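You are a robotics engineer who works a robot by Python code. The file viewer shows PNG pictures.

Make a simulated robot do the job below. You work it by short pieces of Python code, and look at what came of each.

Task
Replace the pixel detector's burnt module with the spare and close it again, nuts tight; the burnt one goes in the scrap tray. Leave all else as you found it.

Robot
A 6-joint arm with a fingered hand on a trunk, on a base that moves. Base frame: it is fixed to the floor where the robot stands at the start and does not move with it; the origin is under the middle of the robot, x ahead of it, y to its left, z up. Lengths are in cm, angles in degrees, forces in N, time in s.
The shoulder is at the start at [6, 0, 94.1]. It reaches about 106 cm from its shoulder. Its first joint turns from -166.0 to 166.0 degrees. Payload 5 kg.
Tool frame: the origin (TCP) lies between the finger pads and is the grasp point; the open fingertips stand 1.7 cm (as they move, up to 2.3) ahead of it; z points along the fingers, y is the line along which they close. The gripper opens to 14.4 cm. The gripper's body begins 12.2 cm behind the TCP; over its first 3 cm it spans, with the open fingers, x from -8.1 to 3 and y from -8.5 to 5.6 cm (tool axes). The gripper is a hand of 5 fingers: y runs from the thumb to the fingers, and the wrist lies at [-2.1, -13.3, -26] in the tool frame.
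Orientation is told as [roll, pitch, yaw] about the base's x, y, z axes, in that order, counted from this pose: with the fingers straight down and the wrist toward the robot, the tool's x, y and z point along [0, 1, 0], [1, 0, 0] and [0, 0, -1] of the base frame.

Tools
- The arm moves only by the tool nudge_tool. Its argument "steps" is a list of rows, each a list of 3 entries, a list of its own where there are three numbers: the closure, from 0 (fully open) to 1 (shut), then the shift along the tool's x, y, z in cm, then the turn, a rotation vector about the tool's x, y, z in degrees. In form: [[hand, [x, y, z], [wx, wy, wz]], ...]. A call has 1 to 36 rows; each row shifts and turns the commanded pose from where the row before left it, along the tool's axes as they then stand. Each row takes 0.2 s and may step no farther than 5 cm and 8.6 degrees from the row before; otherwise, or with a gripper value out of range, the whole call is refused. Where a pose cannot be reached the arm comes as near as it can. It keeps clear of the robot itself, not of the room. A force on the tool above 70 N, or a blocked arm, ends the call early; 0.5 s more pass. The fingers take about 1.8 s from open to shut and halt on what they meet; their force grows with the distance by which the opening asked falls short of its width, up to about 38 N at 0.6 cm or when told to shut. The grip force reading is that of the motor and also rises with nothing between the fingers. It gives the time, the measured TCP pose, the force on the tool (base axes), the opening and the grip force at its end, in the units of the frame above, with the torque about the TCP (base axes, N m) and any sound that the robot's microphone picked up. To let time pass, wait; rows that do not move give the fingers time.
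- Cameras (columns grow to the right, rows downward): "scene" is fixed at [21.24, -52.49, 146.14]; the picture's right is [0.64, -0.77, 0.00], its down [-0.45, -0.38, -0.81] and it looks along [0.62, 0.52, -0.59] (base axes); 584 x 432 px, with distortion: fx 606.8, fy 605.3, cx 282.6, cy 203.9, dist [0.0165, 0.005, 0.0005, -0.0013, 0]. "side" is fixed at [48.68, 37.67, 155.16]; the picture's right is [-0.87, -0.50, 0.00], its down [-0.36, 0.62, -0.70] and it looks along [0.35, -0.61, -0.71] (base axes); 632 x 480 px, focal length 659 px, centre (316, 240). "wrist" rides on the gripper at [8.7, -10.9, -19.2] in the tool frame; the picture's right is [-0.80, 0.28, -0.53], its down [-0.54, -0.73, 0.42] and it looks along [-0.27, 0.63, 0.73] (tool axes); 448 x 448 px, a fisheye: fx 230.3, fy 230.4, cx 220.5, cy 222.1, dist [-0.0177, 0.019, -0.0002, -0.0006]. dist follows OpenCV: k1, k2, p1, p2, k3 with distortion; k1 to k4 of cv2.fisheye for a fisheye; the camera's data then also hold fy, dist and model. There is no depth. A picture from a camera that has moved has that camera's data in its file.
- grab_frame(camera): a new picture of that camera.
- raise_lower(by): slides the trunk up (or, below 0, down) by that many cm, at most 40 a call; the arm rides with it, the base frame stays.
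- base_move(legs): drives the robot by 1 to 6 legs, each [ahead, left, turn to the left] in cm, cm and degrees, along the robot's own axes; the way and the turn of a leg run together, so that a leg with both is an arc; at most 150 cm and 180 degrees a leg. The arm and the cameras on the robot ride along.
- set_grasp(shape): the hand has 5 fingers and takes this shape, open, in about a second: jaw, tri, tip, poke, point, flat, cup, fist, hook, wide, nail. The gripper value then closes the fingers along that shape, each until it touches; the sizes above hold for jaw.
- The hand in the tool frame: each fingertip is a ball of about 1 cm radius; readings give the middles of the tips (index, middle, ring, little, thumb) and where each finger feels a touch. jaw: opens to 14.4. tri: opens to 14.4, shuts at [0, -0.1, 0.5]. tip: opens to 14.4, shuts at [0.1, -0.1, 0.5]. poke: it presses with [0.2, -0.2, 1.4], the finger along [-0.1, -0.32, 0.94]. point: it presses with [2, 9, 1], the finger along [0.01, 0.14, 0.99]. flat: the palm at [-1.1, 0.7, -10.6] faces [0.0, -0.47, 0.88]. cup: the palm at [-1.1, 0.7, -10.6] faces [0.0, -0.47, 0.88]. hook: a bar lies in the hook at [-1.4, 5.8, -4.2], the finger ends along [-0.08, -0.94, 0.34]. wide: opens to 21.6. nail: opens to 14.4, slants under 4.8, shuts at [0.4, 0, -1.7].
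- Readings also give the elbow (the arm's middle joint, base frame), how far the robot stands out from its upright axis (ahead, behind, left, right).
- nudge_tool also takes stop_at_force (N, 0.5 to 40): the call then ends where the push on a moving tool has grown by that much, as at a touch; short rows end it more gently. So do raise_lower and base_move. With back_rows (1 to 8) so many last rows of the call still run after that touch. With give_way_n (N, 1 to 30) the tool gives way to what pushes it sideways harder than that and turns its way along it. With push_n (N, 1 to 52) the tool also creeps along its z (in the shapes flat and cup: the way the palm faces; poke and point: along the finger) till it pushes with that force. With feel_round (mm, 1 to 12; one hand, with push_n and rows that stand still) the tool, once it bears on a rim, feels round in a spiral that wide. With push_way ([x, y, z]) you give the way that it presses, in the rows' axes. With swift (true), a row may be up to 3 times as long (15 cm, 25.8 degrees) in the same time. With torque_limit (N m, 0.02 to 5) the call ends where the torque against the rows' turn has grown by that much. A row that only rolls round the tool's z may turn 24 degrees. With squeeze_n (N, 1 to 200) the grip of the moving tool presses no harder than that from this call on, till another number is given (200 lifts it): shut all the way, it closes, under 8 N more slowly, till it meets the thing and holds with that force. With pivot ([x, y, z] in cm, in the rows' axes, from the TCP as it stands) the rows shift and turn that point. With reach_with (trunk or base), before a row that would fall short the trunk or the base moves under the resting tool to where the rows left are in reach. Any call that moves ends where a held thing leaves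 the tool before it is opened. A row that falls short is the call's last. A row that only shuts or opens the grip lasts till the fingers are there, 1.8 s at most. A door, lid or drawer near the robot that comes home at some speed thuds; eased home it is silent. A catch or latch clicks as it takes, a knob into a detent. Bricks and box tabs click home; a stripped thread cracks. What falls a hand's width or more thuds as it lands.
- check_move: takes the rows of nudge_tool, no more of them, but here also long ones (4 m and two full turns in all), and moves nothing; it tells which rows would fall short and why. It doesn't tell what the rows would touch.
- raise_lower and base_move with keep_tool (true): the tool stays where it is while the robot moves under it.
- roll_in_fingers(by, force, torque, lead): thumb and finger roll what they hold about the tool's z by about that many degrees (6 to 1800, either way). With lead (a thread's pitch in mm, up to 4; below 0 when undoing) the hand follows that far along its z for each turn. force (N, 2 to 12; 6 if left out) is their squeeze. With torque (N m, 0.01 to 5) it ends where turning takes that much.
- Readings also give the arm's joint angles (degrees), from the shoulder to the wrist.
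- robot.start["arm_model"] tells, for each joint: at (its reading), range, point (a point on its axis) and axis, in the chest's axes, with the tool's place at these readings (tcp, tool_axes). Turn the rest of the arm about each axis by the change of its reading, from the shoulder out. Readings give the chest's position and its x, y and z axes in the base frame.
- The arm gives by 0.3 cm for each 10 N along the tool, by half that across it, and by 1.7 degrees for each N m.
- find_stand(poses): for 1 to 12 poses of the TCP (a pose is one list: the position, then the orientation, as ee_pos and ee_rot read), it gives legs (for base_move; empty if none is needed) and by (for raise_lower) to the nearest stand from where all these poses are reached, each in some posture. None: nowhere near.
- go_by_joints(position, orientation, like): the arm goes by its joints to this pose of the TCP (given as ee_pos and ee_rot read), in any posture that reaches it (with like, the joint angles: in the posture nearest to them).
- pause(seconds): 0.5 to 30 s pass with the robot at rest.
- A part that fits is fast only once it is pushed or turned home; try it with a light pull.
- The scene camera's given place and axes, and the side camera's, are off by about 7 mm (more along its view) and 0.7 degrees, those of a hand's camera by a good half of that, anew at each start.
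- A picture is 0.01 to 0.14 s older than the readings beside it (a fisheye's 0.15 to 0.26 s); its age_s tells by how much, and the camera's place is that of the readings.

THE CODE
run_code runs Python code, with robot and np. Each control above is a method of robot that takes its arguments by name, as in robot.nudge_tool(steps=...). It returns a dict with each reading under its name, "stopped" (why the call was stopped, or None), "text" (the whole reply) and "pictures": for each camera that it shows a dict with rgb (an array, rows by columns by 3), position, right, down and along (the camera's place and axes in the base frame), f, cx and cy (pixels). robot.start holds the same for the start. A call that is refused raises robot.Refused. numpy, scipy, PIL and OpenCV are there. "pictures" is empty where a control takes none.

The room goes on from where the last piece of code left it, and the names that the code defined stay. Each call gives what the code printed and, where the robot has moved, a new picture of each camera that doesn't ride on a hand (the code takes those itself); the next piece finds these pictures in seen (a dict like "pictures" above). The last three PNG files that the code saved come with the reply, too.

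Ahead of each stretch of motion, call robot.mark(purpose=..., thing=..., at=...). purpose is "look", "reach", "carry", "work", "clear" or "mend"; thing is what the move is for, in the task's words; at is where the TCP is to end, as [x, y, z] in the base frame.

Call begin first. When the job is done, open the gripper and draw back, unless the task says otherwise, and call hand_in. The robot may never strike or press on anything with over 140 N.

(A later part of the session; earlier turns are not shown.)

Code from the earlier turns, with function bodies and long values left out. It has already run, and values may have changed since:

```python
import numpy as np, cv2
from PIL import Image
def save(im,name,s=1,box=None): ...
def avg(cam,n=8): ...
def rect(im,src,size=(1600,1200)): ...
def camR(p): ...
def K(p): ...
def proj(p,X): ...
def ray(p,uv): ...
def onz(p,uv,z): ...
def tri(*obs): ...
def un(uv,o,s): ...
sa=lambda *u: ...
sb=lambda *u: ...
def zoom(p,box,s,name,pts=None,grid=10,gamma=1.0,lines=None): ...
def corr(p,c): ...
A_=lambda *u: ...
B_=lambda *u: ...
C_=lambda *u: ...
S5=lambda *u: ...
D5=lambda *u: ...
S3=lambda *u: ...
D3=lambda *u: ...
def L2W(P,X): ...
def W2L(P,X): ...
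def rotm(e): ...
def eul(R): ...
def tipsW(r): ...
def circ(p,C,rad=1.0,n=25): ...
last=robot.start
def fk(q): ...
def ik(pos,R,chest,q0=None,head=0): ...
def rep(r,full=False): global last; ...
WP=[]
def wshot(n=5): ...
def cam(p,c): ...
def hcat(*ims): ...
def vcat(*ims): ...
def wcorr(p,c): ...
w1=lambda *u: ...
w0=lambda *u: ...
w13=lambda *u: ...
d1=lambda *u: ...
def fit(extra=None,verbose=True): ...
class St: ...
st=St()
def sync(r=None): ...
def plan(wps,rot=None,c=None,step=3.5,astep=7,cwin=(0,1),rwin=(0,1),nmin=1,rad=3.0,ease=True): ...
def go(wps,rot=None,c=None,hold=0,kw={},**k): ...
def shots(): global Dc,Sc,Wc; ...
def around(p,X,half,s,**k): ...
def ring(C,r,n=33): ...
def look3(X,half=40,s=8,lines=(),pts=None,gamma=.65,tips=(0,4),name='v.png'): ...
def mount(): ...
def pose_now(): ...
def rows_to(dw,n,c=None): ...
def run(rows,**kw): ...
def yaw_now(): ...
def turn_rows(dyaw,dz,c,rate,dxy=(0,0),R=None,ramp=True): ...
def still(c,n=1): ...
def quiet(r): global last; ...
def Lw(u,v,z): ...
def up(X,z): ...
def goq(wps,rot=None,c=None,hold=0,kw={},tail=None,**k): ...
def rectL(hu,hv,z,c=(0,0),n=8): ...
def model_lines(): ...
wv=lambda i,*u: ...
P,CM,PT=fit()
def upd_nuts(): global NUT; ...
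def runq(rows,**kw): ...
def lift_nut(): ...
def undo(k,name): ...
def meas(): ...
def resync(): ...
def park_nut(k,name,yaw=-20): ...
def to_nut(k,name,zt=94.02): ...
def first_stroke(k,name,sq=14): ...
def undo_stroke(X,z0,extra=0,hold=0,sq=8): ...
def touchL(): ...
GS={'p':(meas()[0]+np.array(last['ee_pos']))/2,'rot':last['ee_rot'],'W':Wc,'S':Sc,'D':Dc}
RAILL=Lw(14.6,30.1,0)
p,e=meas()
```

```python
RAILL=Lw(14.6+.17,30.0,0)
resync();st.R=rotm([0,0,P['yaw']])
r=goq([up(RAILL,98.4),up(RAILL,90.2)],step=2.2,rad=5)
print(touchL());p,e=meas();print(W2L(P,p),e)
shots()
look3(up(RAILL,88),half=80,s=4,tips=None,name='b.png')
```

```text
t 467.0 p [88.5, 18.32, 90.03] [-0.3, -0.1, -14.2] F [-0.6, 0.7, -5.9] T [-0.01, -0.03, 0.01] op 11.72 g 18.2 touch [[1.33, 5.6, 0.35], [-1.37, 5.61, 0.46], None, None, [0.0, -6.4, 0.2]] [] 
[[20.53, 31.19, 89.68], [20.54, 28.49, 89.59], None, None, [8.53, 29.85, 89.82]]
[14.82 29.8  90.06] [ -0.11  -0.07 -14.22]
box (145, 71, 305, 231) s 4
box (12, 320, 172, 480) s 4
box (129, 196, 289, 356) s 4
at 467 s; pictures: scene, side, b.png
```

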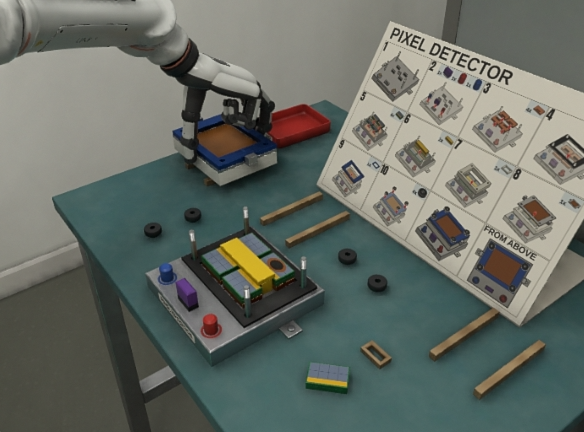

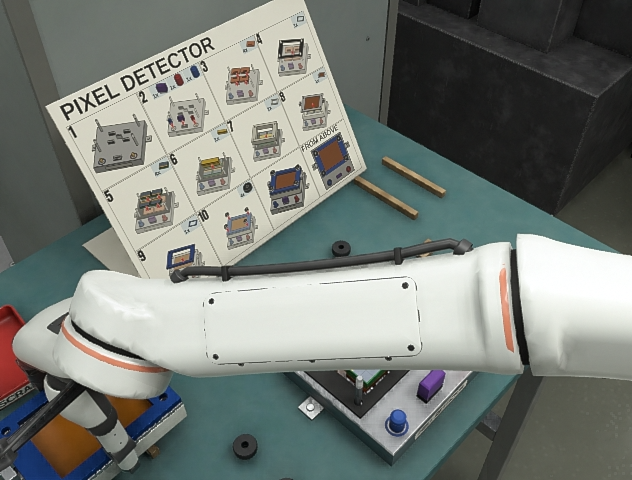

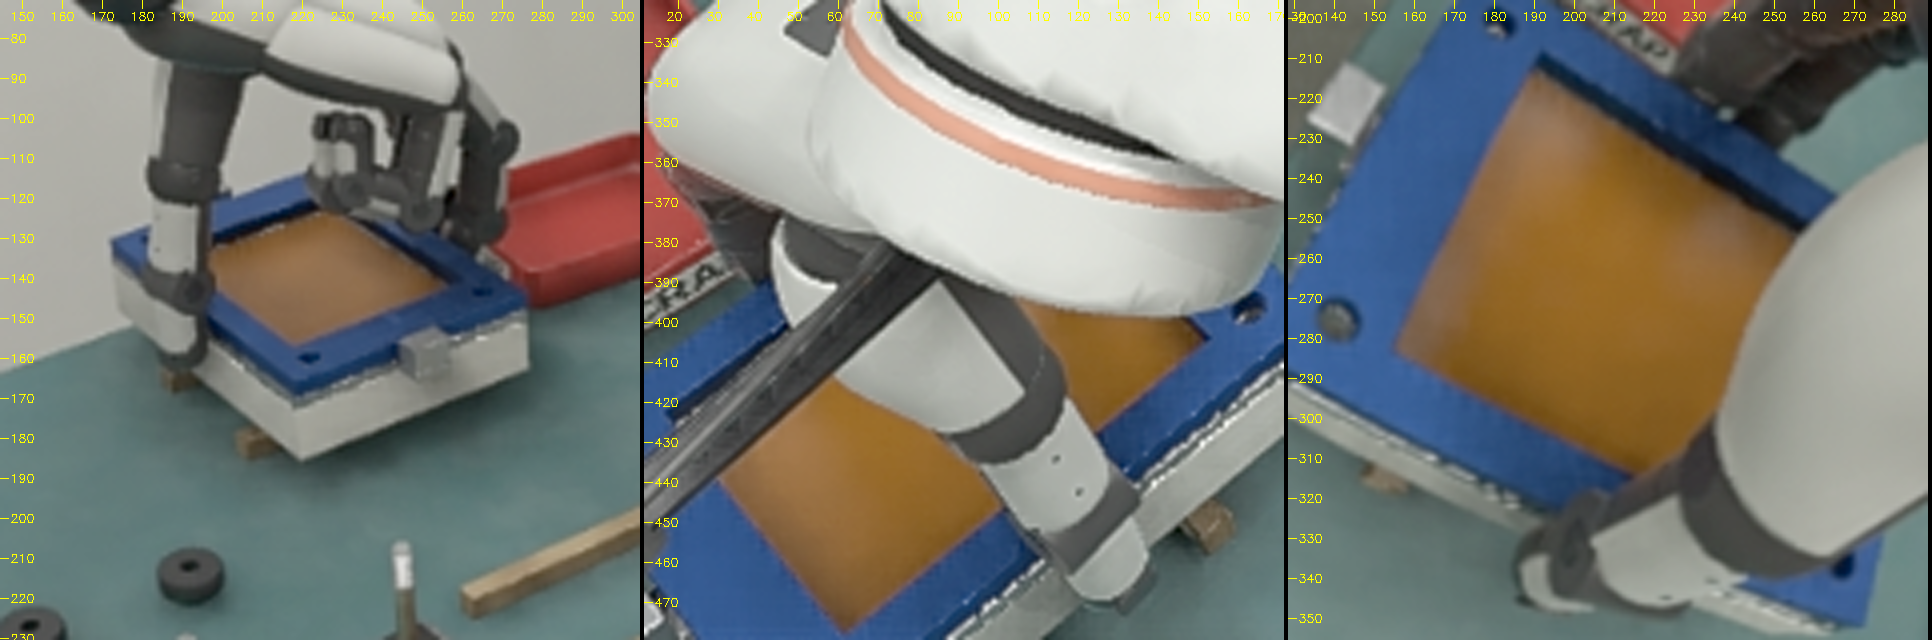

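```python
r=runq(rows_to([0,0,-.6],3)+rows_to([0,0,-.9],9),stop_at_force=6)
r=rep(robot.pause(seconds=.5))
p,e=meas();print(W2L(P,p),e)
shots()
look3(up(RAILL,88),half=80,s=4,tips=None,name='b.png')
zoom(Sc,(180,200,330,335),10,'a.png',gamma=.7)
```

```text
t 469.9 p [88.45, 18.55, 88.98] [-0.1, -0.1, -14.3] F [-0.1, -0.6, -4.7] T [0.02, -0.08, 0.01] op 11.62 g 18.0 touch [[1.32, 5.64, 0.41], [-1.28, 5.55, 0.49], None, None, [0.07, -6.47, 0.24]] [] stopped in row 12: the force on the tool changed by as much as was ask
clock: 470.4 | ee_pos: [88.32, 18.4, 88.96] | ee_rot: [-0.1, -0.1, -14.3] | force: [0.2, 0.6, -4.6] | mean force: [0.24, 0.28, -4.76] | torque: [0.02, -0.06, 0.0] | opening: 11.62 | grip_force: 18.1 | shape: tri | fingertips: [[1.32, 6.24, 0.56], [-1.29, 6.23, 0.68], [-3.56, -0.59, -9.33], [-5.14, -0.85, -9.96], [0.02, -7.25, 0.52]] | touch: [[1.3, 5.6, 0.38], [-1.24, 5.61, 0.45], -, -, [0.02, -6.46, 0.22]]
[14.78 29.94 89.06] [  0.06  -0.11 -14.19]
box (145, 71, 305, 231) s 4
box (12, 320, 172, 480) s 4
box (135, 194, 295, 354) s 4
at 470 s; pictures: scene, side, b.png, a.png
```

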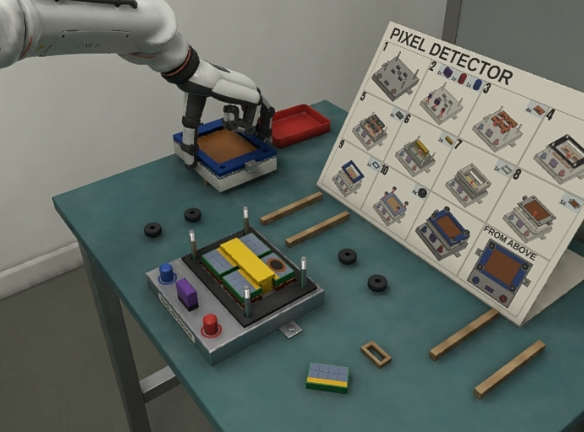

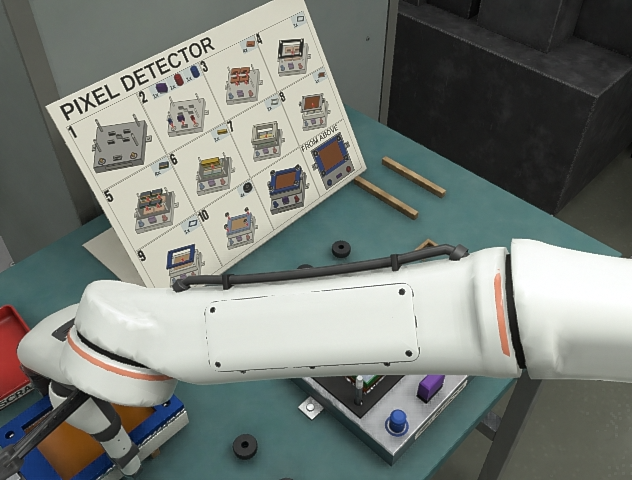

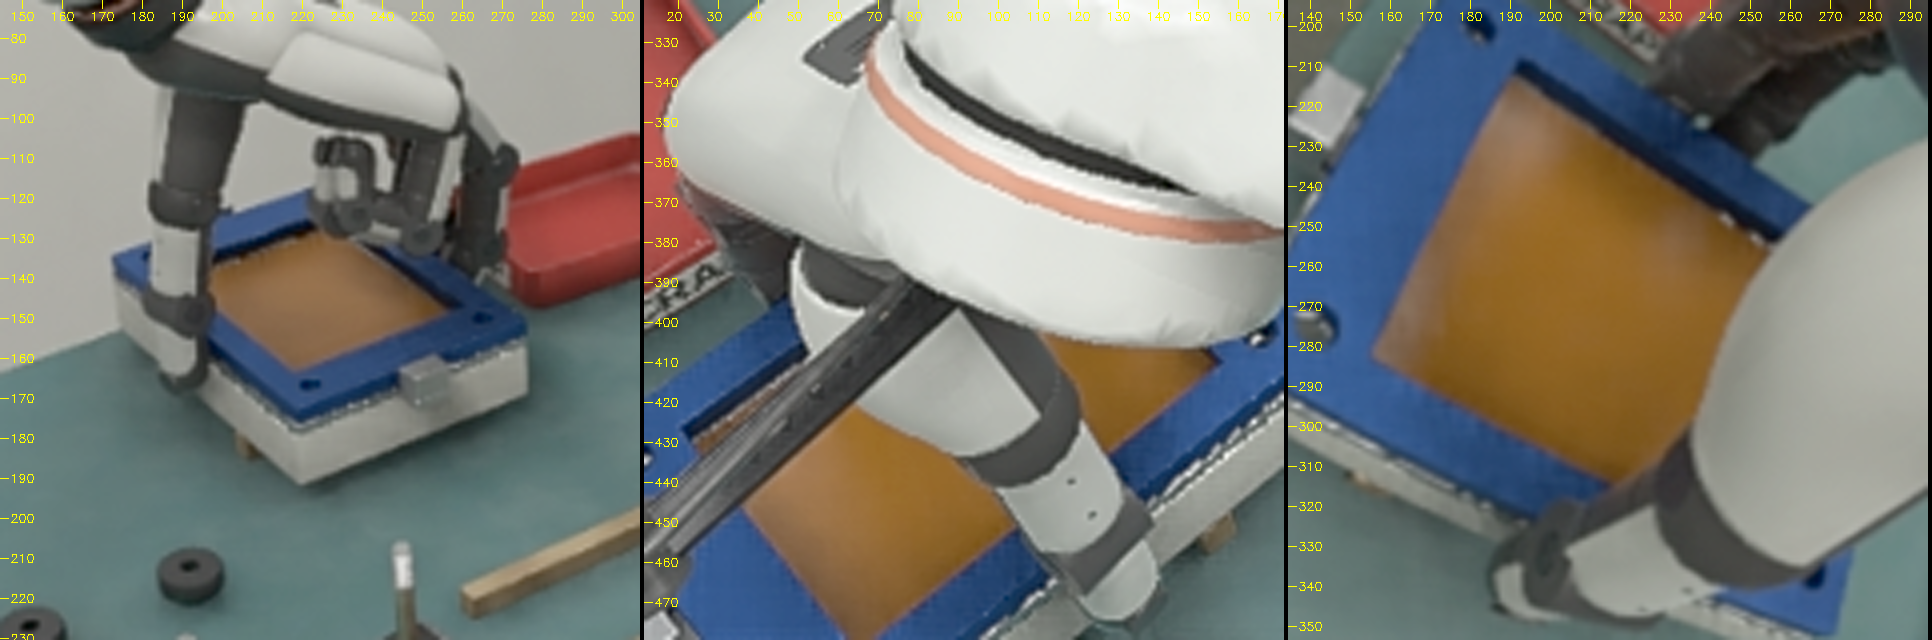

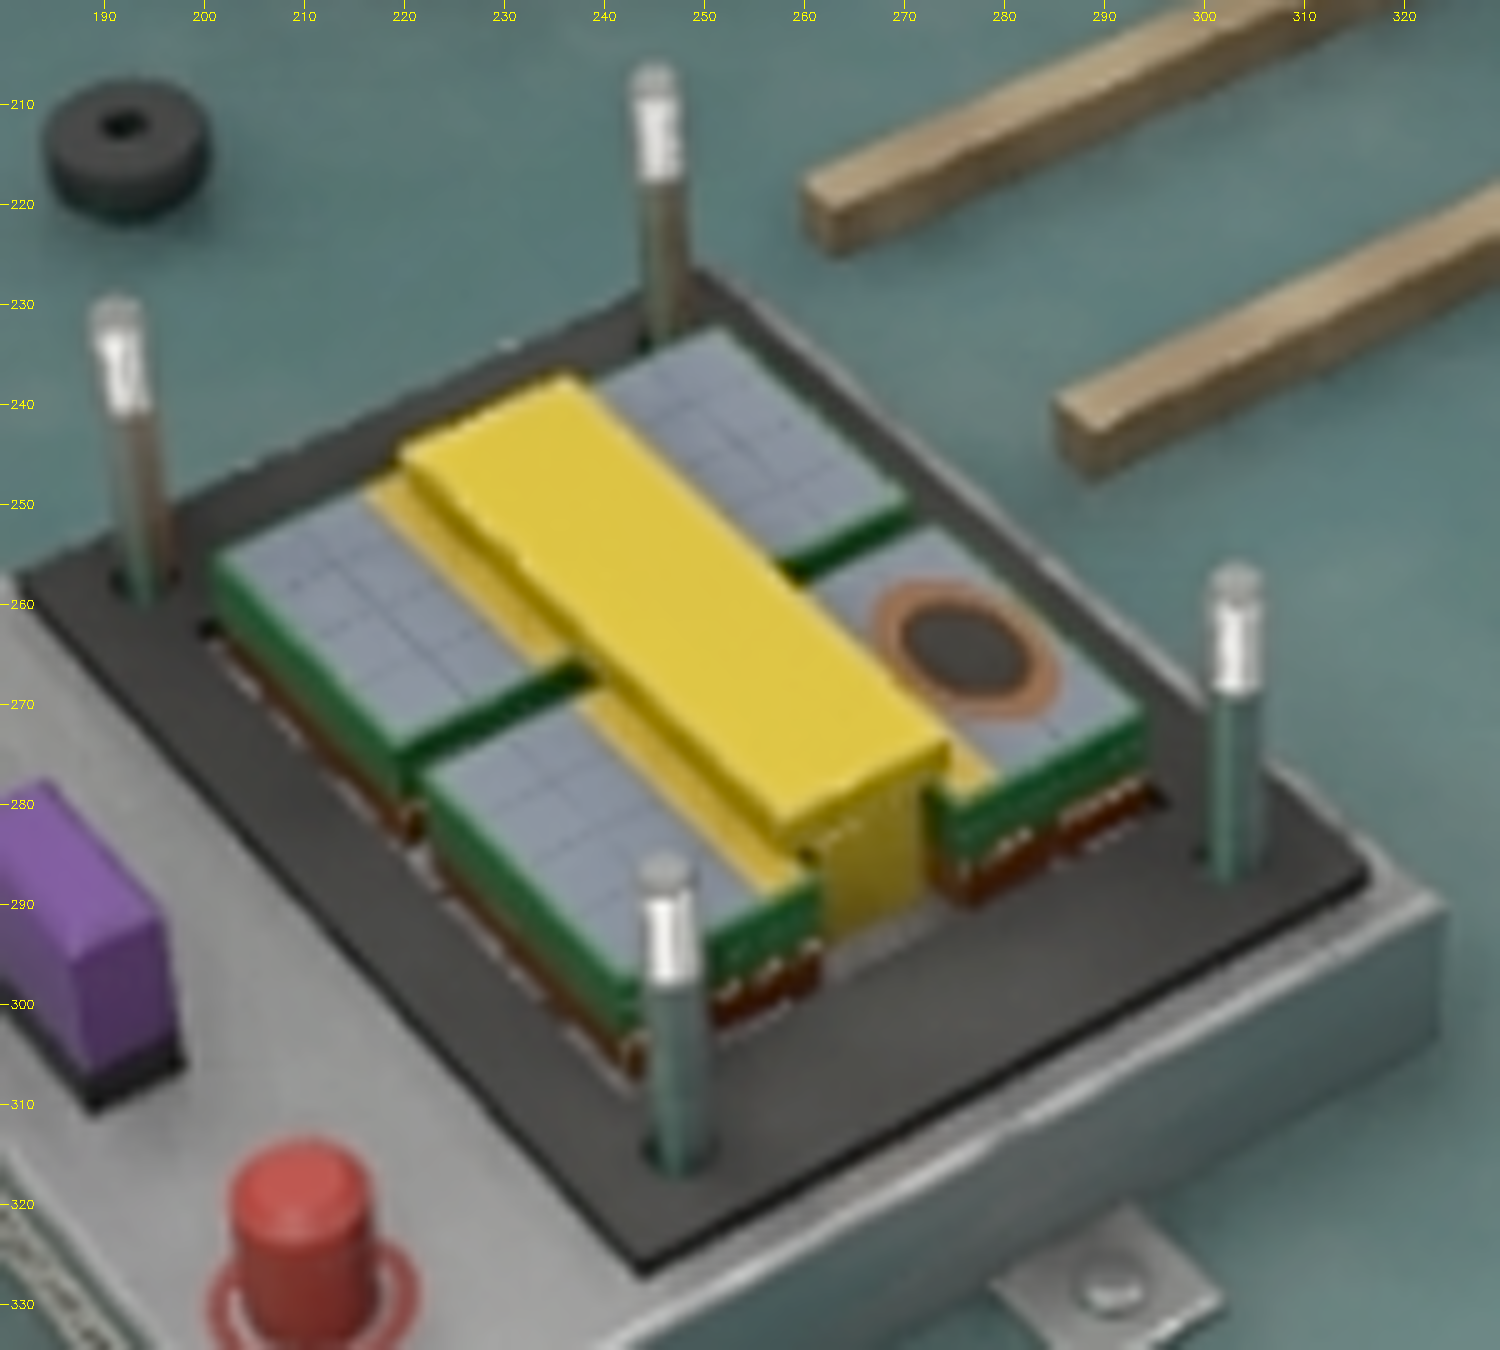

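```python
r=runq(rows_to([0,0,-.13],1)+still(1,2))
GS['rail_p']=(meas()[0]+np.array(last['ee_pos']))/2;GS['Wrail']=wcorr(wshot(),CM['wc'])
robot.mark(purpose='clear',thing='the cover stack on the rails',at=[float(v) for v in up(RAILL,97)])
r=runq(still(.07));print(last['fingertips'])
resync()
goq([up(st.p,96)],step=2.5)
shots();GS['Srail']=Sc;GS['Drail']=Dc;GS['Wabove']=Wc
robot.mark(purpose='reach',thing='the yellow bridge',at=[float(v) for v in Lw(0,0,90.5)])
resync()
goq([up(st.p,101),Lw(0,0,101)],rot=[0,0,P['yaw']+90],c=.15,rwin=(.15,1),astep=8)
shots()
zoom(Dc,(280,240,460,420),8,'a.png',gamma=.7)
zoom(Wc,(120,190,320,400),6,'b.png',gamma=.7)
```

```text
t 471.0 p [88.28, 18.38, 88.95] [-0.1, -0.1, -14.3] F [0.42, 0.16, -4.08] T [-0.01, -0.06, 0.01] op 11.62 g 18.0 touch [[1.29, 5.63, 0.42], [-1.36, 5.58, 0.51], None, None, [0.0, -6.4, 0.25]] [] 
t 472.5 p [88.41, 18.37, 88.79] [-0.2, 0.0, -14.2] F [0.12, -0.05, -0.45] T [0.0, 0.01, 0.02] op 13.45 g 0.1 touch None [] 
[[1.3, 7.74, 0.63], [-1.37, 7.72, 0.59], [-3.5, -1.02, -8.03], [-5.14, -1.21, -9.13], [-0.04, -7.85, 0.42]]
t 473.8 p [88.53, 18.37, 96.28] [-0.2, 0.0, -14.2] F [-1.7, -0.3, -0.2] T [-0.02, 0.03, 0.01] op 13.45 g 0.1 touch None [] 
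t 477.9 p [66.7, -6.99, 101.21] [-0.1, 0.0, 75.6] F [-0.2, 0.1, 1.2] T [0.03, 0.01, -0.01] op 12.45 g 0.0 touch None []
at 478 s; pictures: scene, side, a.png, b.png
```

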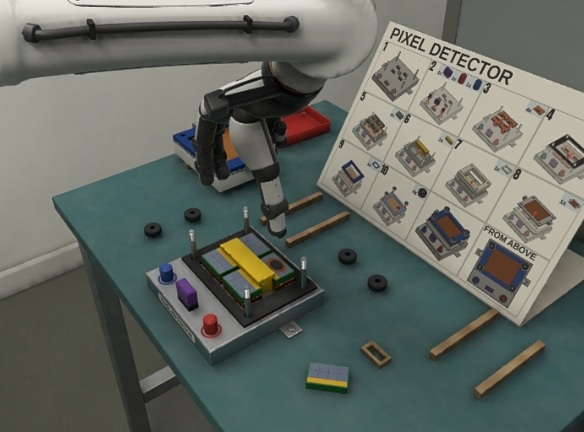

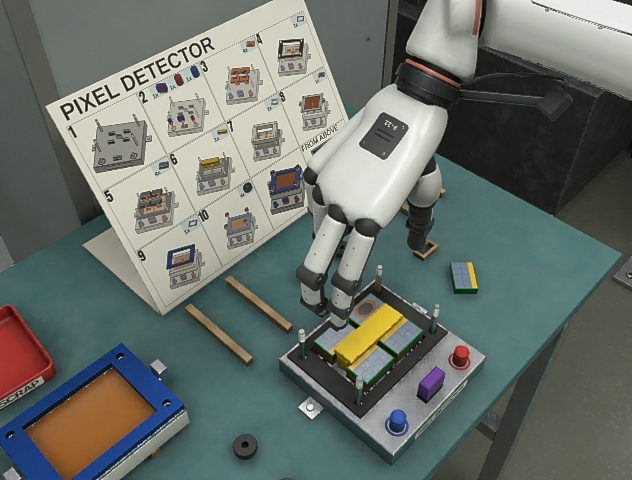

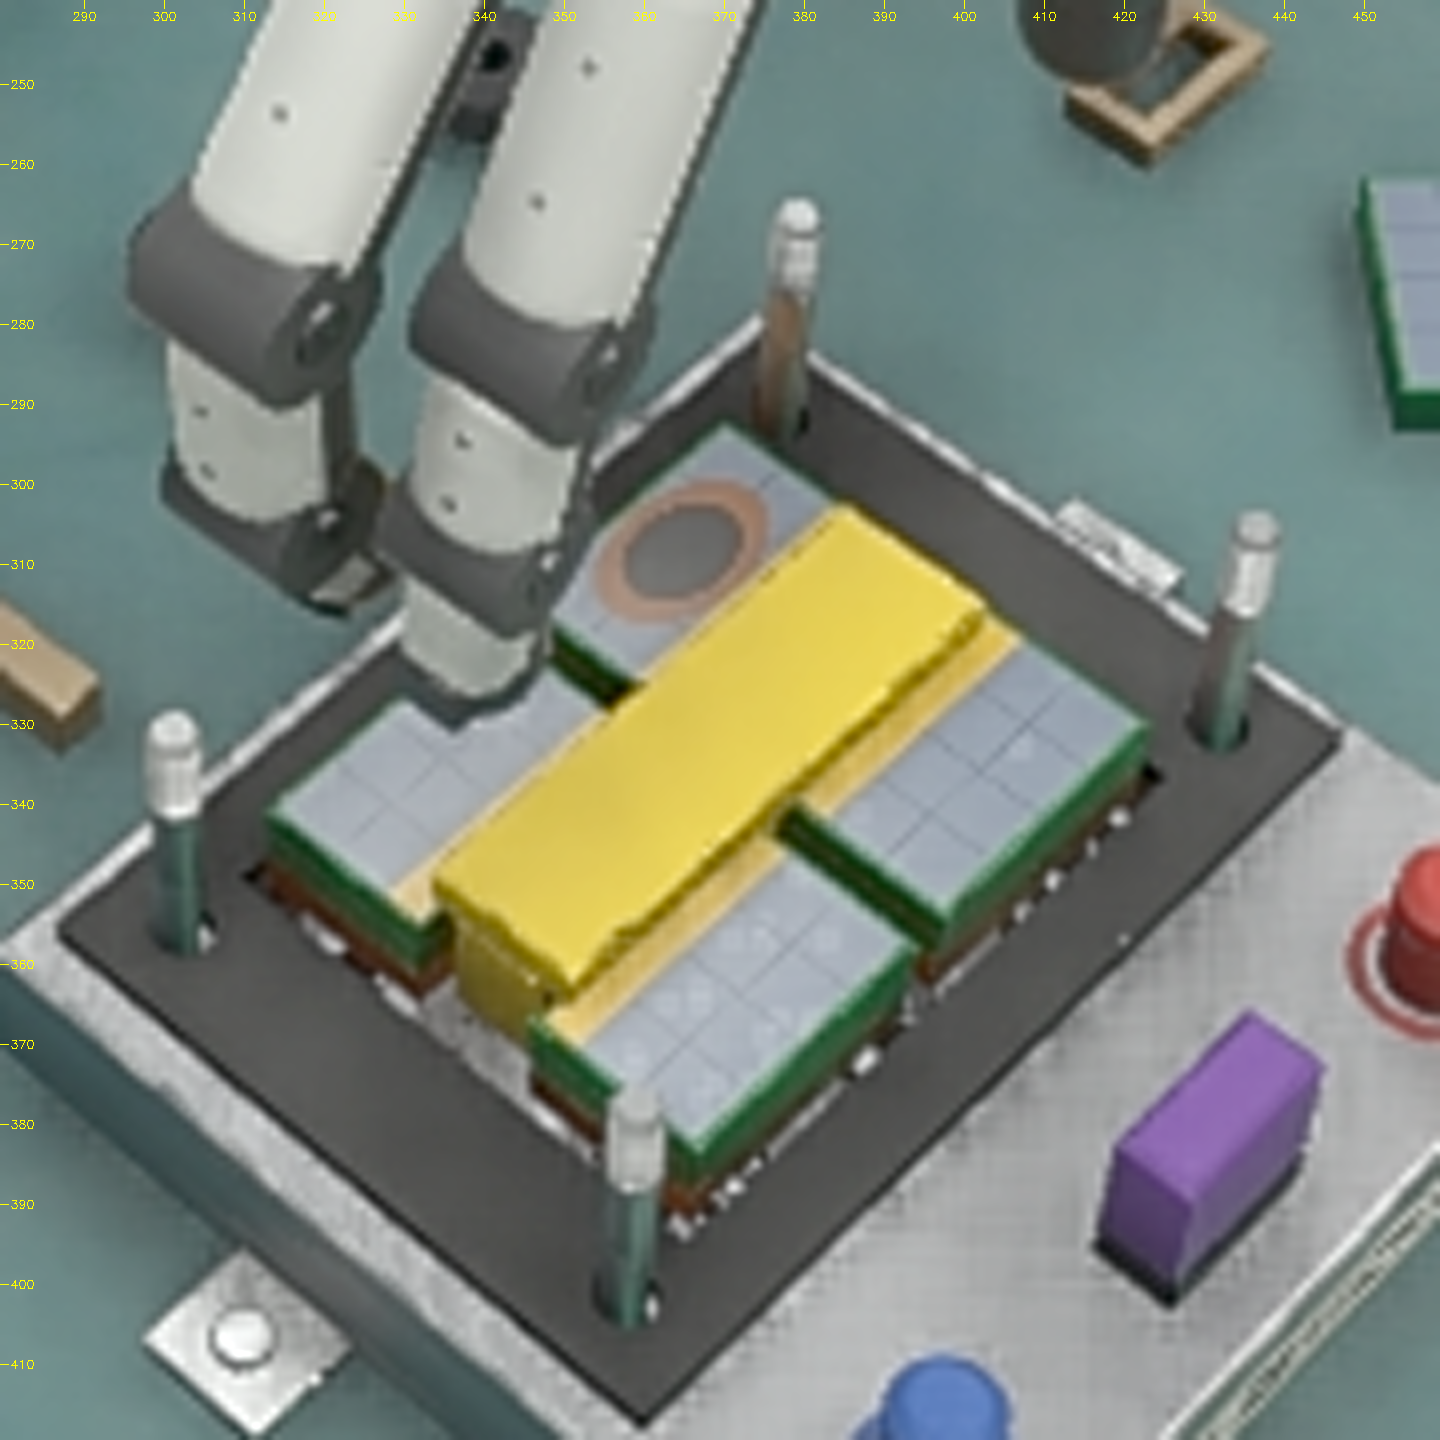

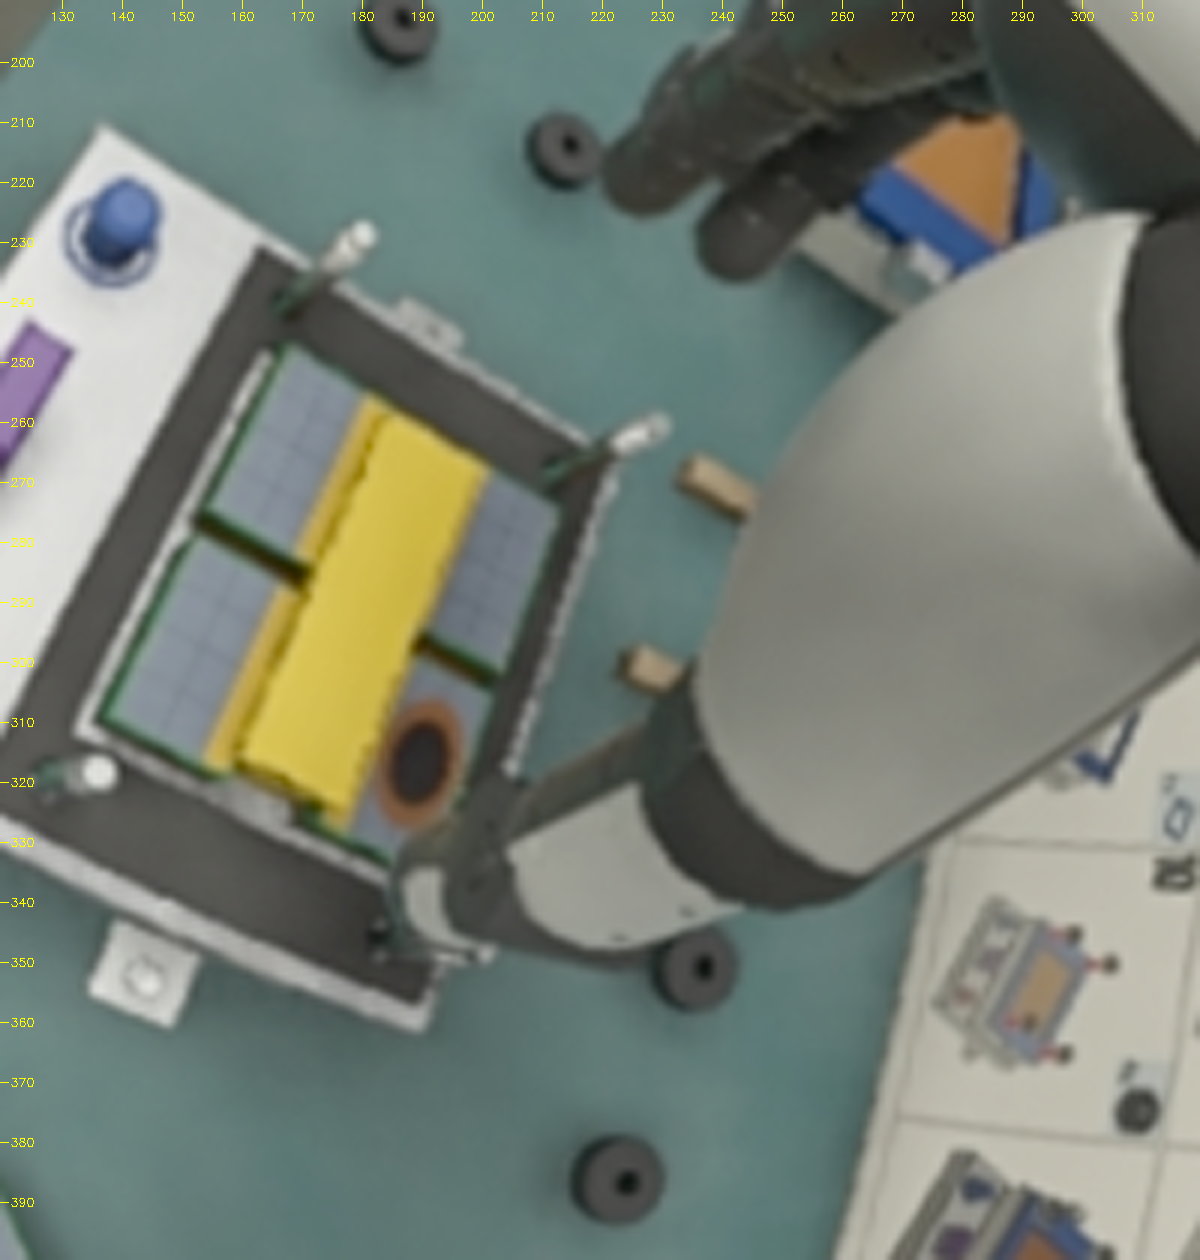

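```python
sS=lambda *u:('S',un(u,(180,200),10)); sD=lambda *u:('D',un(u,(280,240),8)); iw=len(WP)-1; sW=lambda *u:(iw,un(u,(120,190),6))
CM[iw]=Wc
def T3(name,*o):
    X,e=tri(*[(CM[c],u) for c,u in o]);print(name,W2L(P,X),np.round(e,2));return X
T3('br NL',sS(398,455),sD(572,985));T3('br FL',sS(568,371),sD(432,880));T3('br FR',sS(950,742),sD(843,503));T3('br NR',sS(783,828),sD(990,607))
T3('mNL ol',sS(213,560),sD(697,1155));T3('mNL or',sS(398,753),sD(917,943));T3('mNR ol',sS(418,775),sD(943,922));T3('mFL ol',sS(720,327),sD(265,812));T3('burnt or',sS(1146,708),sD(725,420))
T3('A',sS(654,77),sD(173,727),sW(655,427));T3('B',sS(117,309),sD(636,1103),sW(362,235));T3('C',sS(1237,578),sD(798,213));T3('D',sS(666,868),sD(1256,528),sW(99,773))
def onL(p,uv,axis,val):
    o=W2L(P,p['position']);d=W2L(P,p['position']+ray(p,uv))-o;return o+d*(val-o[axis])/d[axis]
for nm,u in [('burnt ol',(932,523)),('burnt ir',(958,805)),('NR ir',(820,876)),('FL or',(912,497))]: print(nm,onL(CM['S'],sS(*u)[1],2,89.4))
for nm,u in [('plate bottom',(783,855)),('green bottom',(1146,755)),('copper bottom',(1148,800)),('web L',(820,950)),('web R',(925,900))]: print(nm,onL(CM['S'],sS(*u)[1],1,-5.25))
zoom(Sc,(295,330,400,402),14,'a.png',gamma=.7)
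zoom(Dc,(405,230,490,300),14,'b.png',gamma=.7)
```

```text
br NL [-1.45  4.81 90.39] [0.02 0.02]
br FL [ 1.37  4.87 90.42] [0.09 0.09]
br FR [ 1.43 -4.81 90.4 ] [0.09 0.09]
br NR [-1.42 -4.86 90.39] [0.01 0.01]
mNL ol [-4.31  5.27 89.57] [0. 0.]
mNL or [-4.28  0.26 89.57] [0.02 0.02]
mNR ol [-4.32 -0.3  89.58] [0.01 0.01]
mFL ol [ 4.34  5.32 89.58] [0.01 0.01]
burnt or [ 4.29 -5.29 89.72] [0.01 0.01]
A [ 4.55  6.98 93.13] [0.06 0.01 0.07]
B [-4.43  7.06 93.1 ] [0.05 0.05 0.09]
C [ 4.52 -7.   93.16] [0.02 0.02]
D [-4.44 -6.97 93.08] [0.05 0.06 0.1 ]
burnt ol [ 4.4  -0.05 89.4 ]
burnt ir [ 1.3  -5.03 89.4 ]
NR ir [-0.97 -5.04 89.4 ]
FL or [ 4.5   0.59 89.4 ]
plate bottom [-1.67 -5.25 90.35]
green bottom [ 4.31 -5.25 88.8 ]
copper bottom [ 4.34 -5.25 87.94]
web L [-1.16 -5.25 88.3 ]
web R [ 0.56 -5.25 88.23]
at 478 s; pictures: a.png, b.png
```

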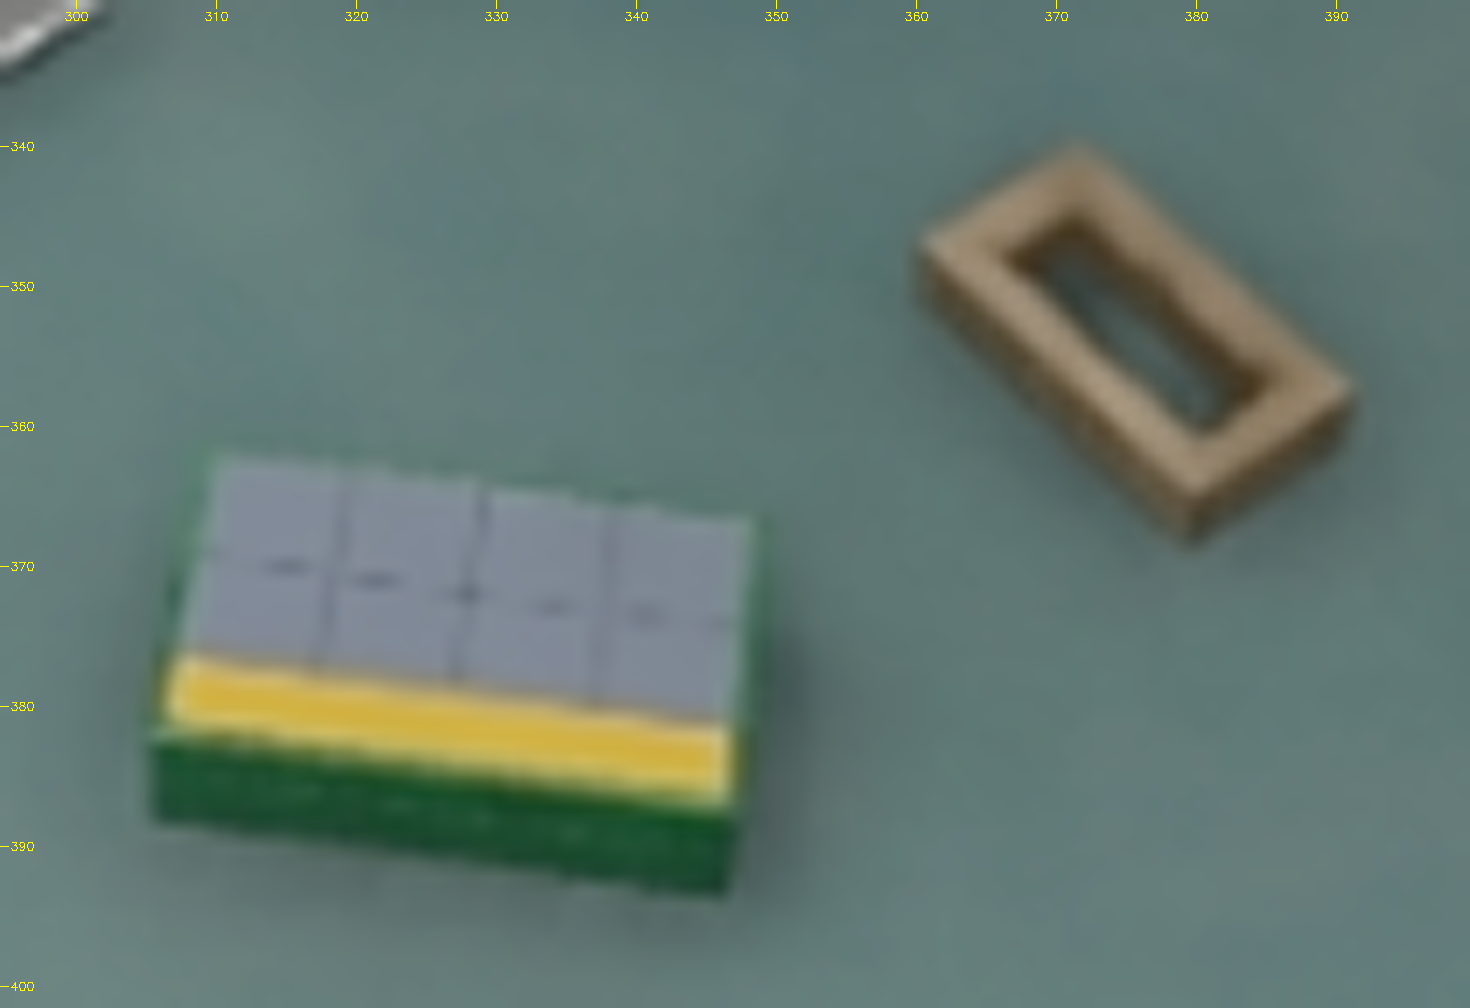

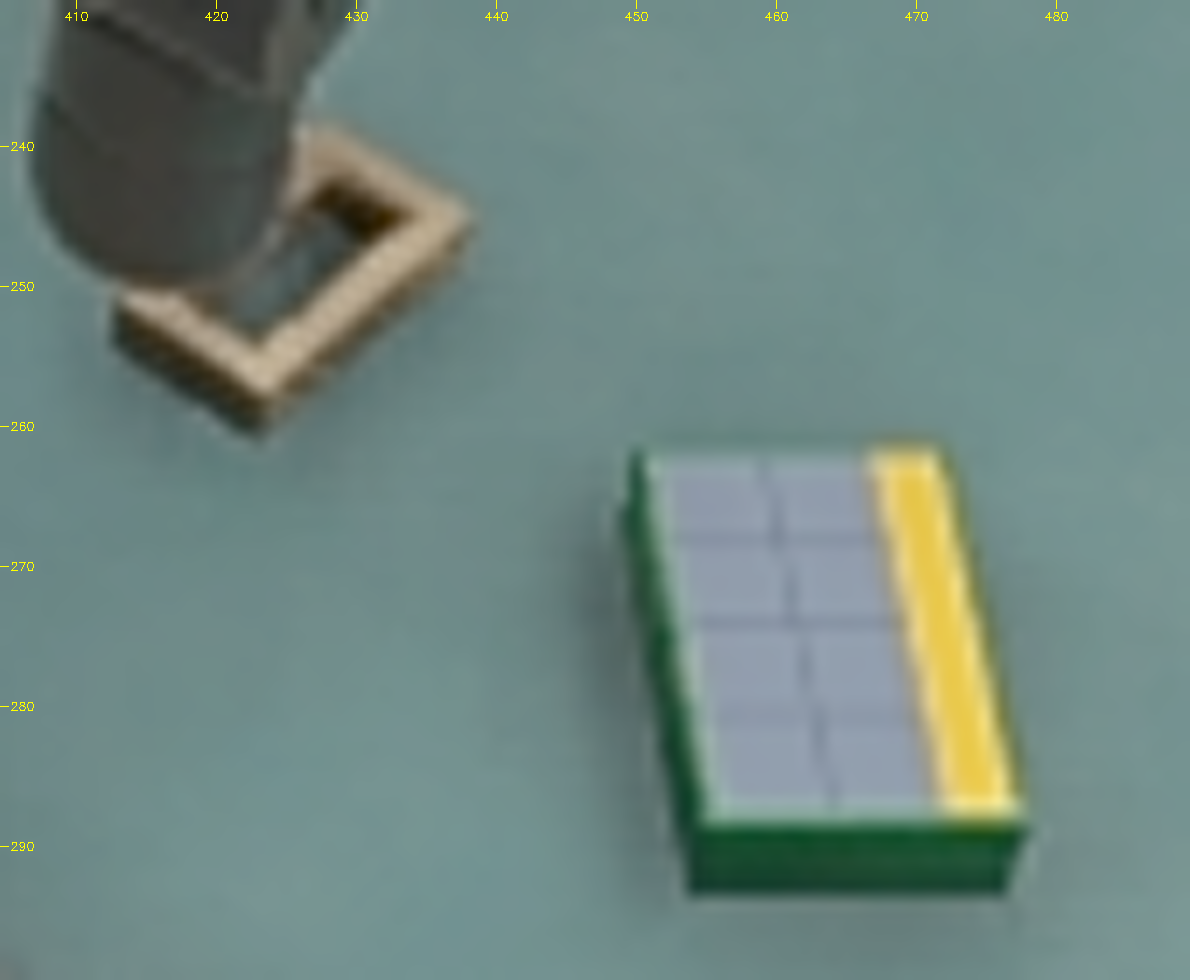

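```python
rep(robot.set_grasp(shape='tip'));st.c=0
resync()
goq([Lw(0,.25,93.2)],rot=[0,0,P['yaw']+90],c=.215,cwin=(0,.5),step=1.6,hold=2)
rep(robot.pause(seconds=.5))
p,e=meas();print(W2L(P,p),e);print(W2L(P,tipsW(last)))
shots()
BR=[rectL(1.42,4.83,90.4)]
look3(Lw(0,0,92),half=78,s=4,lines=BR,name='b.png')
Image.fromarray(hcat(zoom(Sc,(180,130,340,310),5,None,gamma=.6),zoom(Dc,(280,220,440,390),5,None,gamma=.6))).save('a.png')
```

```text
clock: 478.8 | ee_pos: [66.49, -6.88, 101.28] | ee_rot: [0.1, 0.2, 75.5] | force: [0.8, -0.7, 0.3] | torque: [0.0, 0.0, -0.01] | opening: 13.83 | grip_force: 0.0 | shape: tip | fingertips: [[0.09, 8.09, 0.37], [-1.36, -0.41, -6.32], [-3.55, -1.07, -7.78], [-5.25, -1.24, -8.81], [-0.03, -8.31, 0.34]]
t 481.3 p [66.78, -6.55, 93.13] [0.0, -0.2, 76.0] F [-0.15, 0.06, 0.11] T [-0.01, -0.07, -0.02] op 11.31 g 0.0 touch None [] 
clock: 481.8 | ee_pos: [66.78, -6.55, 93.13] | ee_rot: [0.0, -0.2, 76.0] | force: [0.3, -0.4, 0.6] | mean force: [0.05, -0.05, 0.46] | torque: [-0.04, 0.01, 0.01] | opening: 11.31 | grip_force: 0.0 | shape: tip | fingertips: [[0.02, 6.58, 0.57], [-1.14, -0.46, -6.73], [-3.55, -1.07, -7.78], [-5.16, -1.12, -8.77], [-0.07, -6.85, 0.42]]
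[ 0.07  0.26 93.16] [ 0.17 -0.22 76.  ]
[[ -0.05   6.99  92.58]
 [  1.14  -0.07  99.86]
 [  3.55  -0.68 100.91]
 [  5.16  -0.72 101.9 ]
 [  0.1   -6.44  92.69]]
box (168, 172, 324, 328) s 4
box (292, 246, 448, 402) s 4
box (136, 198, 292, 354) s 4
at 482 s; pictures: scene, side, b.png, a.png
```

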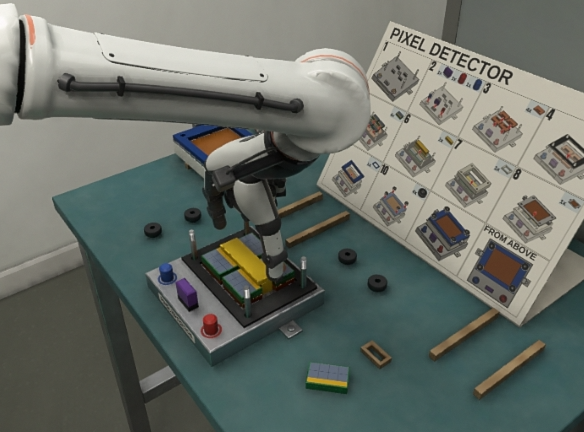

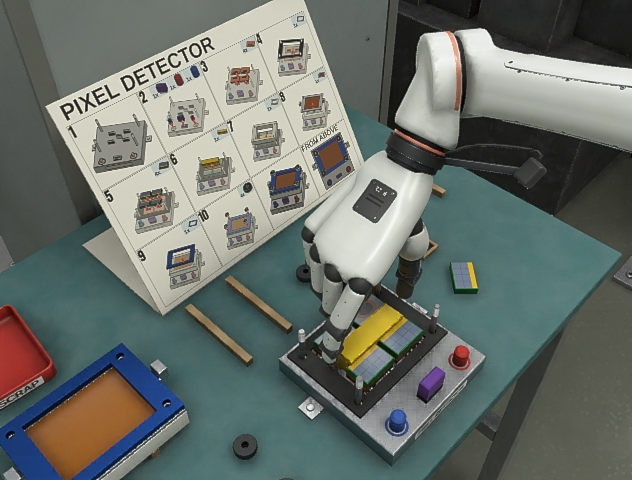

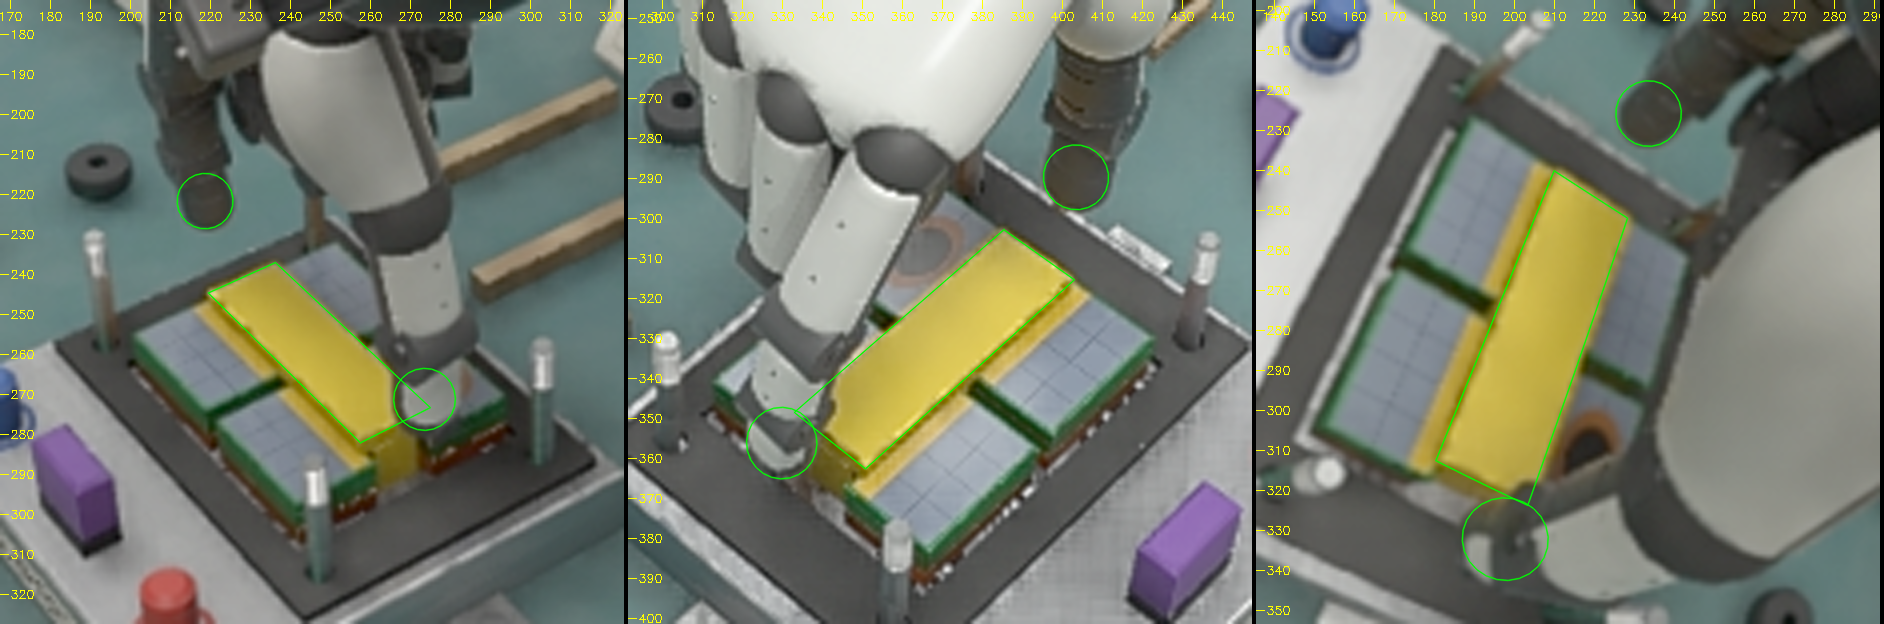

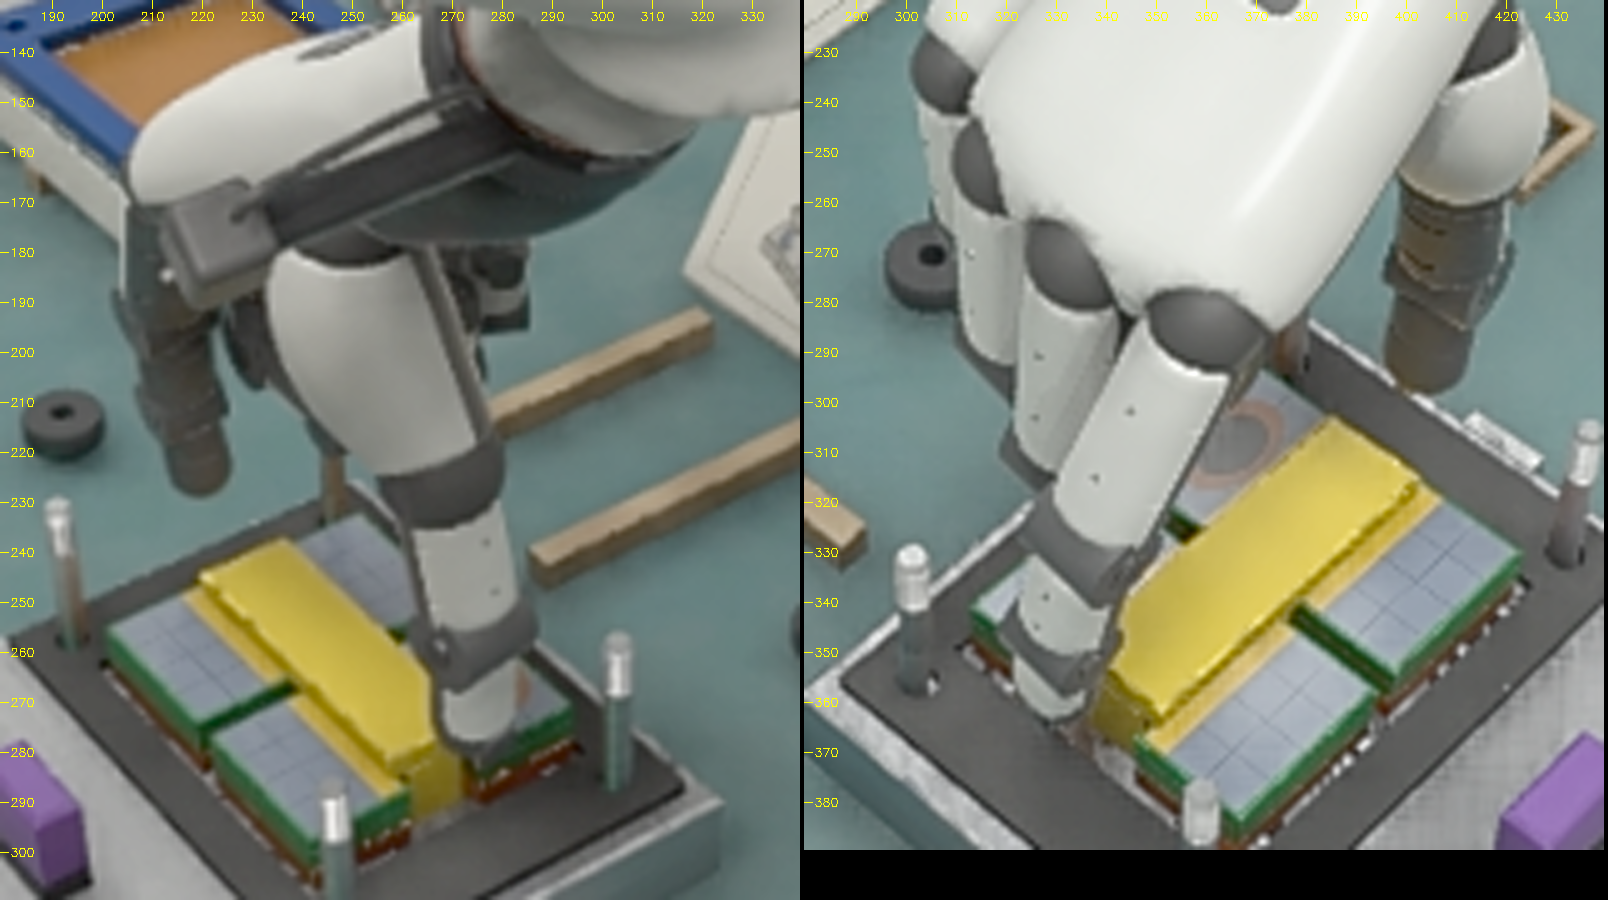

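```python
p=(meas()[0]+np.array(last['ee_pos']))/2
r=runq(rows_to(Lw(0,.15,90.45)-p,7),stop_at_force=4)
if not r['stopped']:
    r=runq(still(1,4),squeeze_n=20)
    print(touchL());print(W2L(P,tipsW(last)))
    p,e=meas();print(W2L(P,p),e)
shots()
look3(Lw(0,0,90.5),half=62,s=5,lines=BR,tips=None,name='b.png')
```

```text
t 483.6 p [66.79, -6.77, 90.44] [0.1, -0.2, 76.0] F [-0.4, -0.1, 0.6] T [-0.04, 0.02, -0.01] op 11.31 g 0.0 touch None [] 
t 485.8 p [66.79, -6.77, 90.47] [0.0, -0.2, 75.9] F [-0.1, 0.23, -0.18] T [-0.01, -0.01, 0.01] op 8.95 g 19.9 touch [[0.01, 4.76, 0.56], None, None, None, [0.03, -4.78, 0.43]] [] 
[[0.04, 4.96, 89.93], None, None, None, [0.04, -4.58, 90.02]]
[[  0.07   5.74  89.94]
 [  1.29  -0.21  98.73]
 [  3.54  -0.58  99.7 ]
 [  5.26  -0.62 100.39]
 [  0.05  -5.3   90.05]]
[ 0.04  0.01 90.53] [ 0.23 -0.09 75.92]
box (184, 196, 308, 320) s 5
box (307, 269, 431, 393) s 5
box (159, 210, 283, 334) s 5
at 486 s; pictures: scene, side, b.png
```

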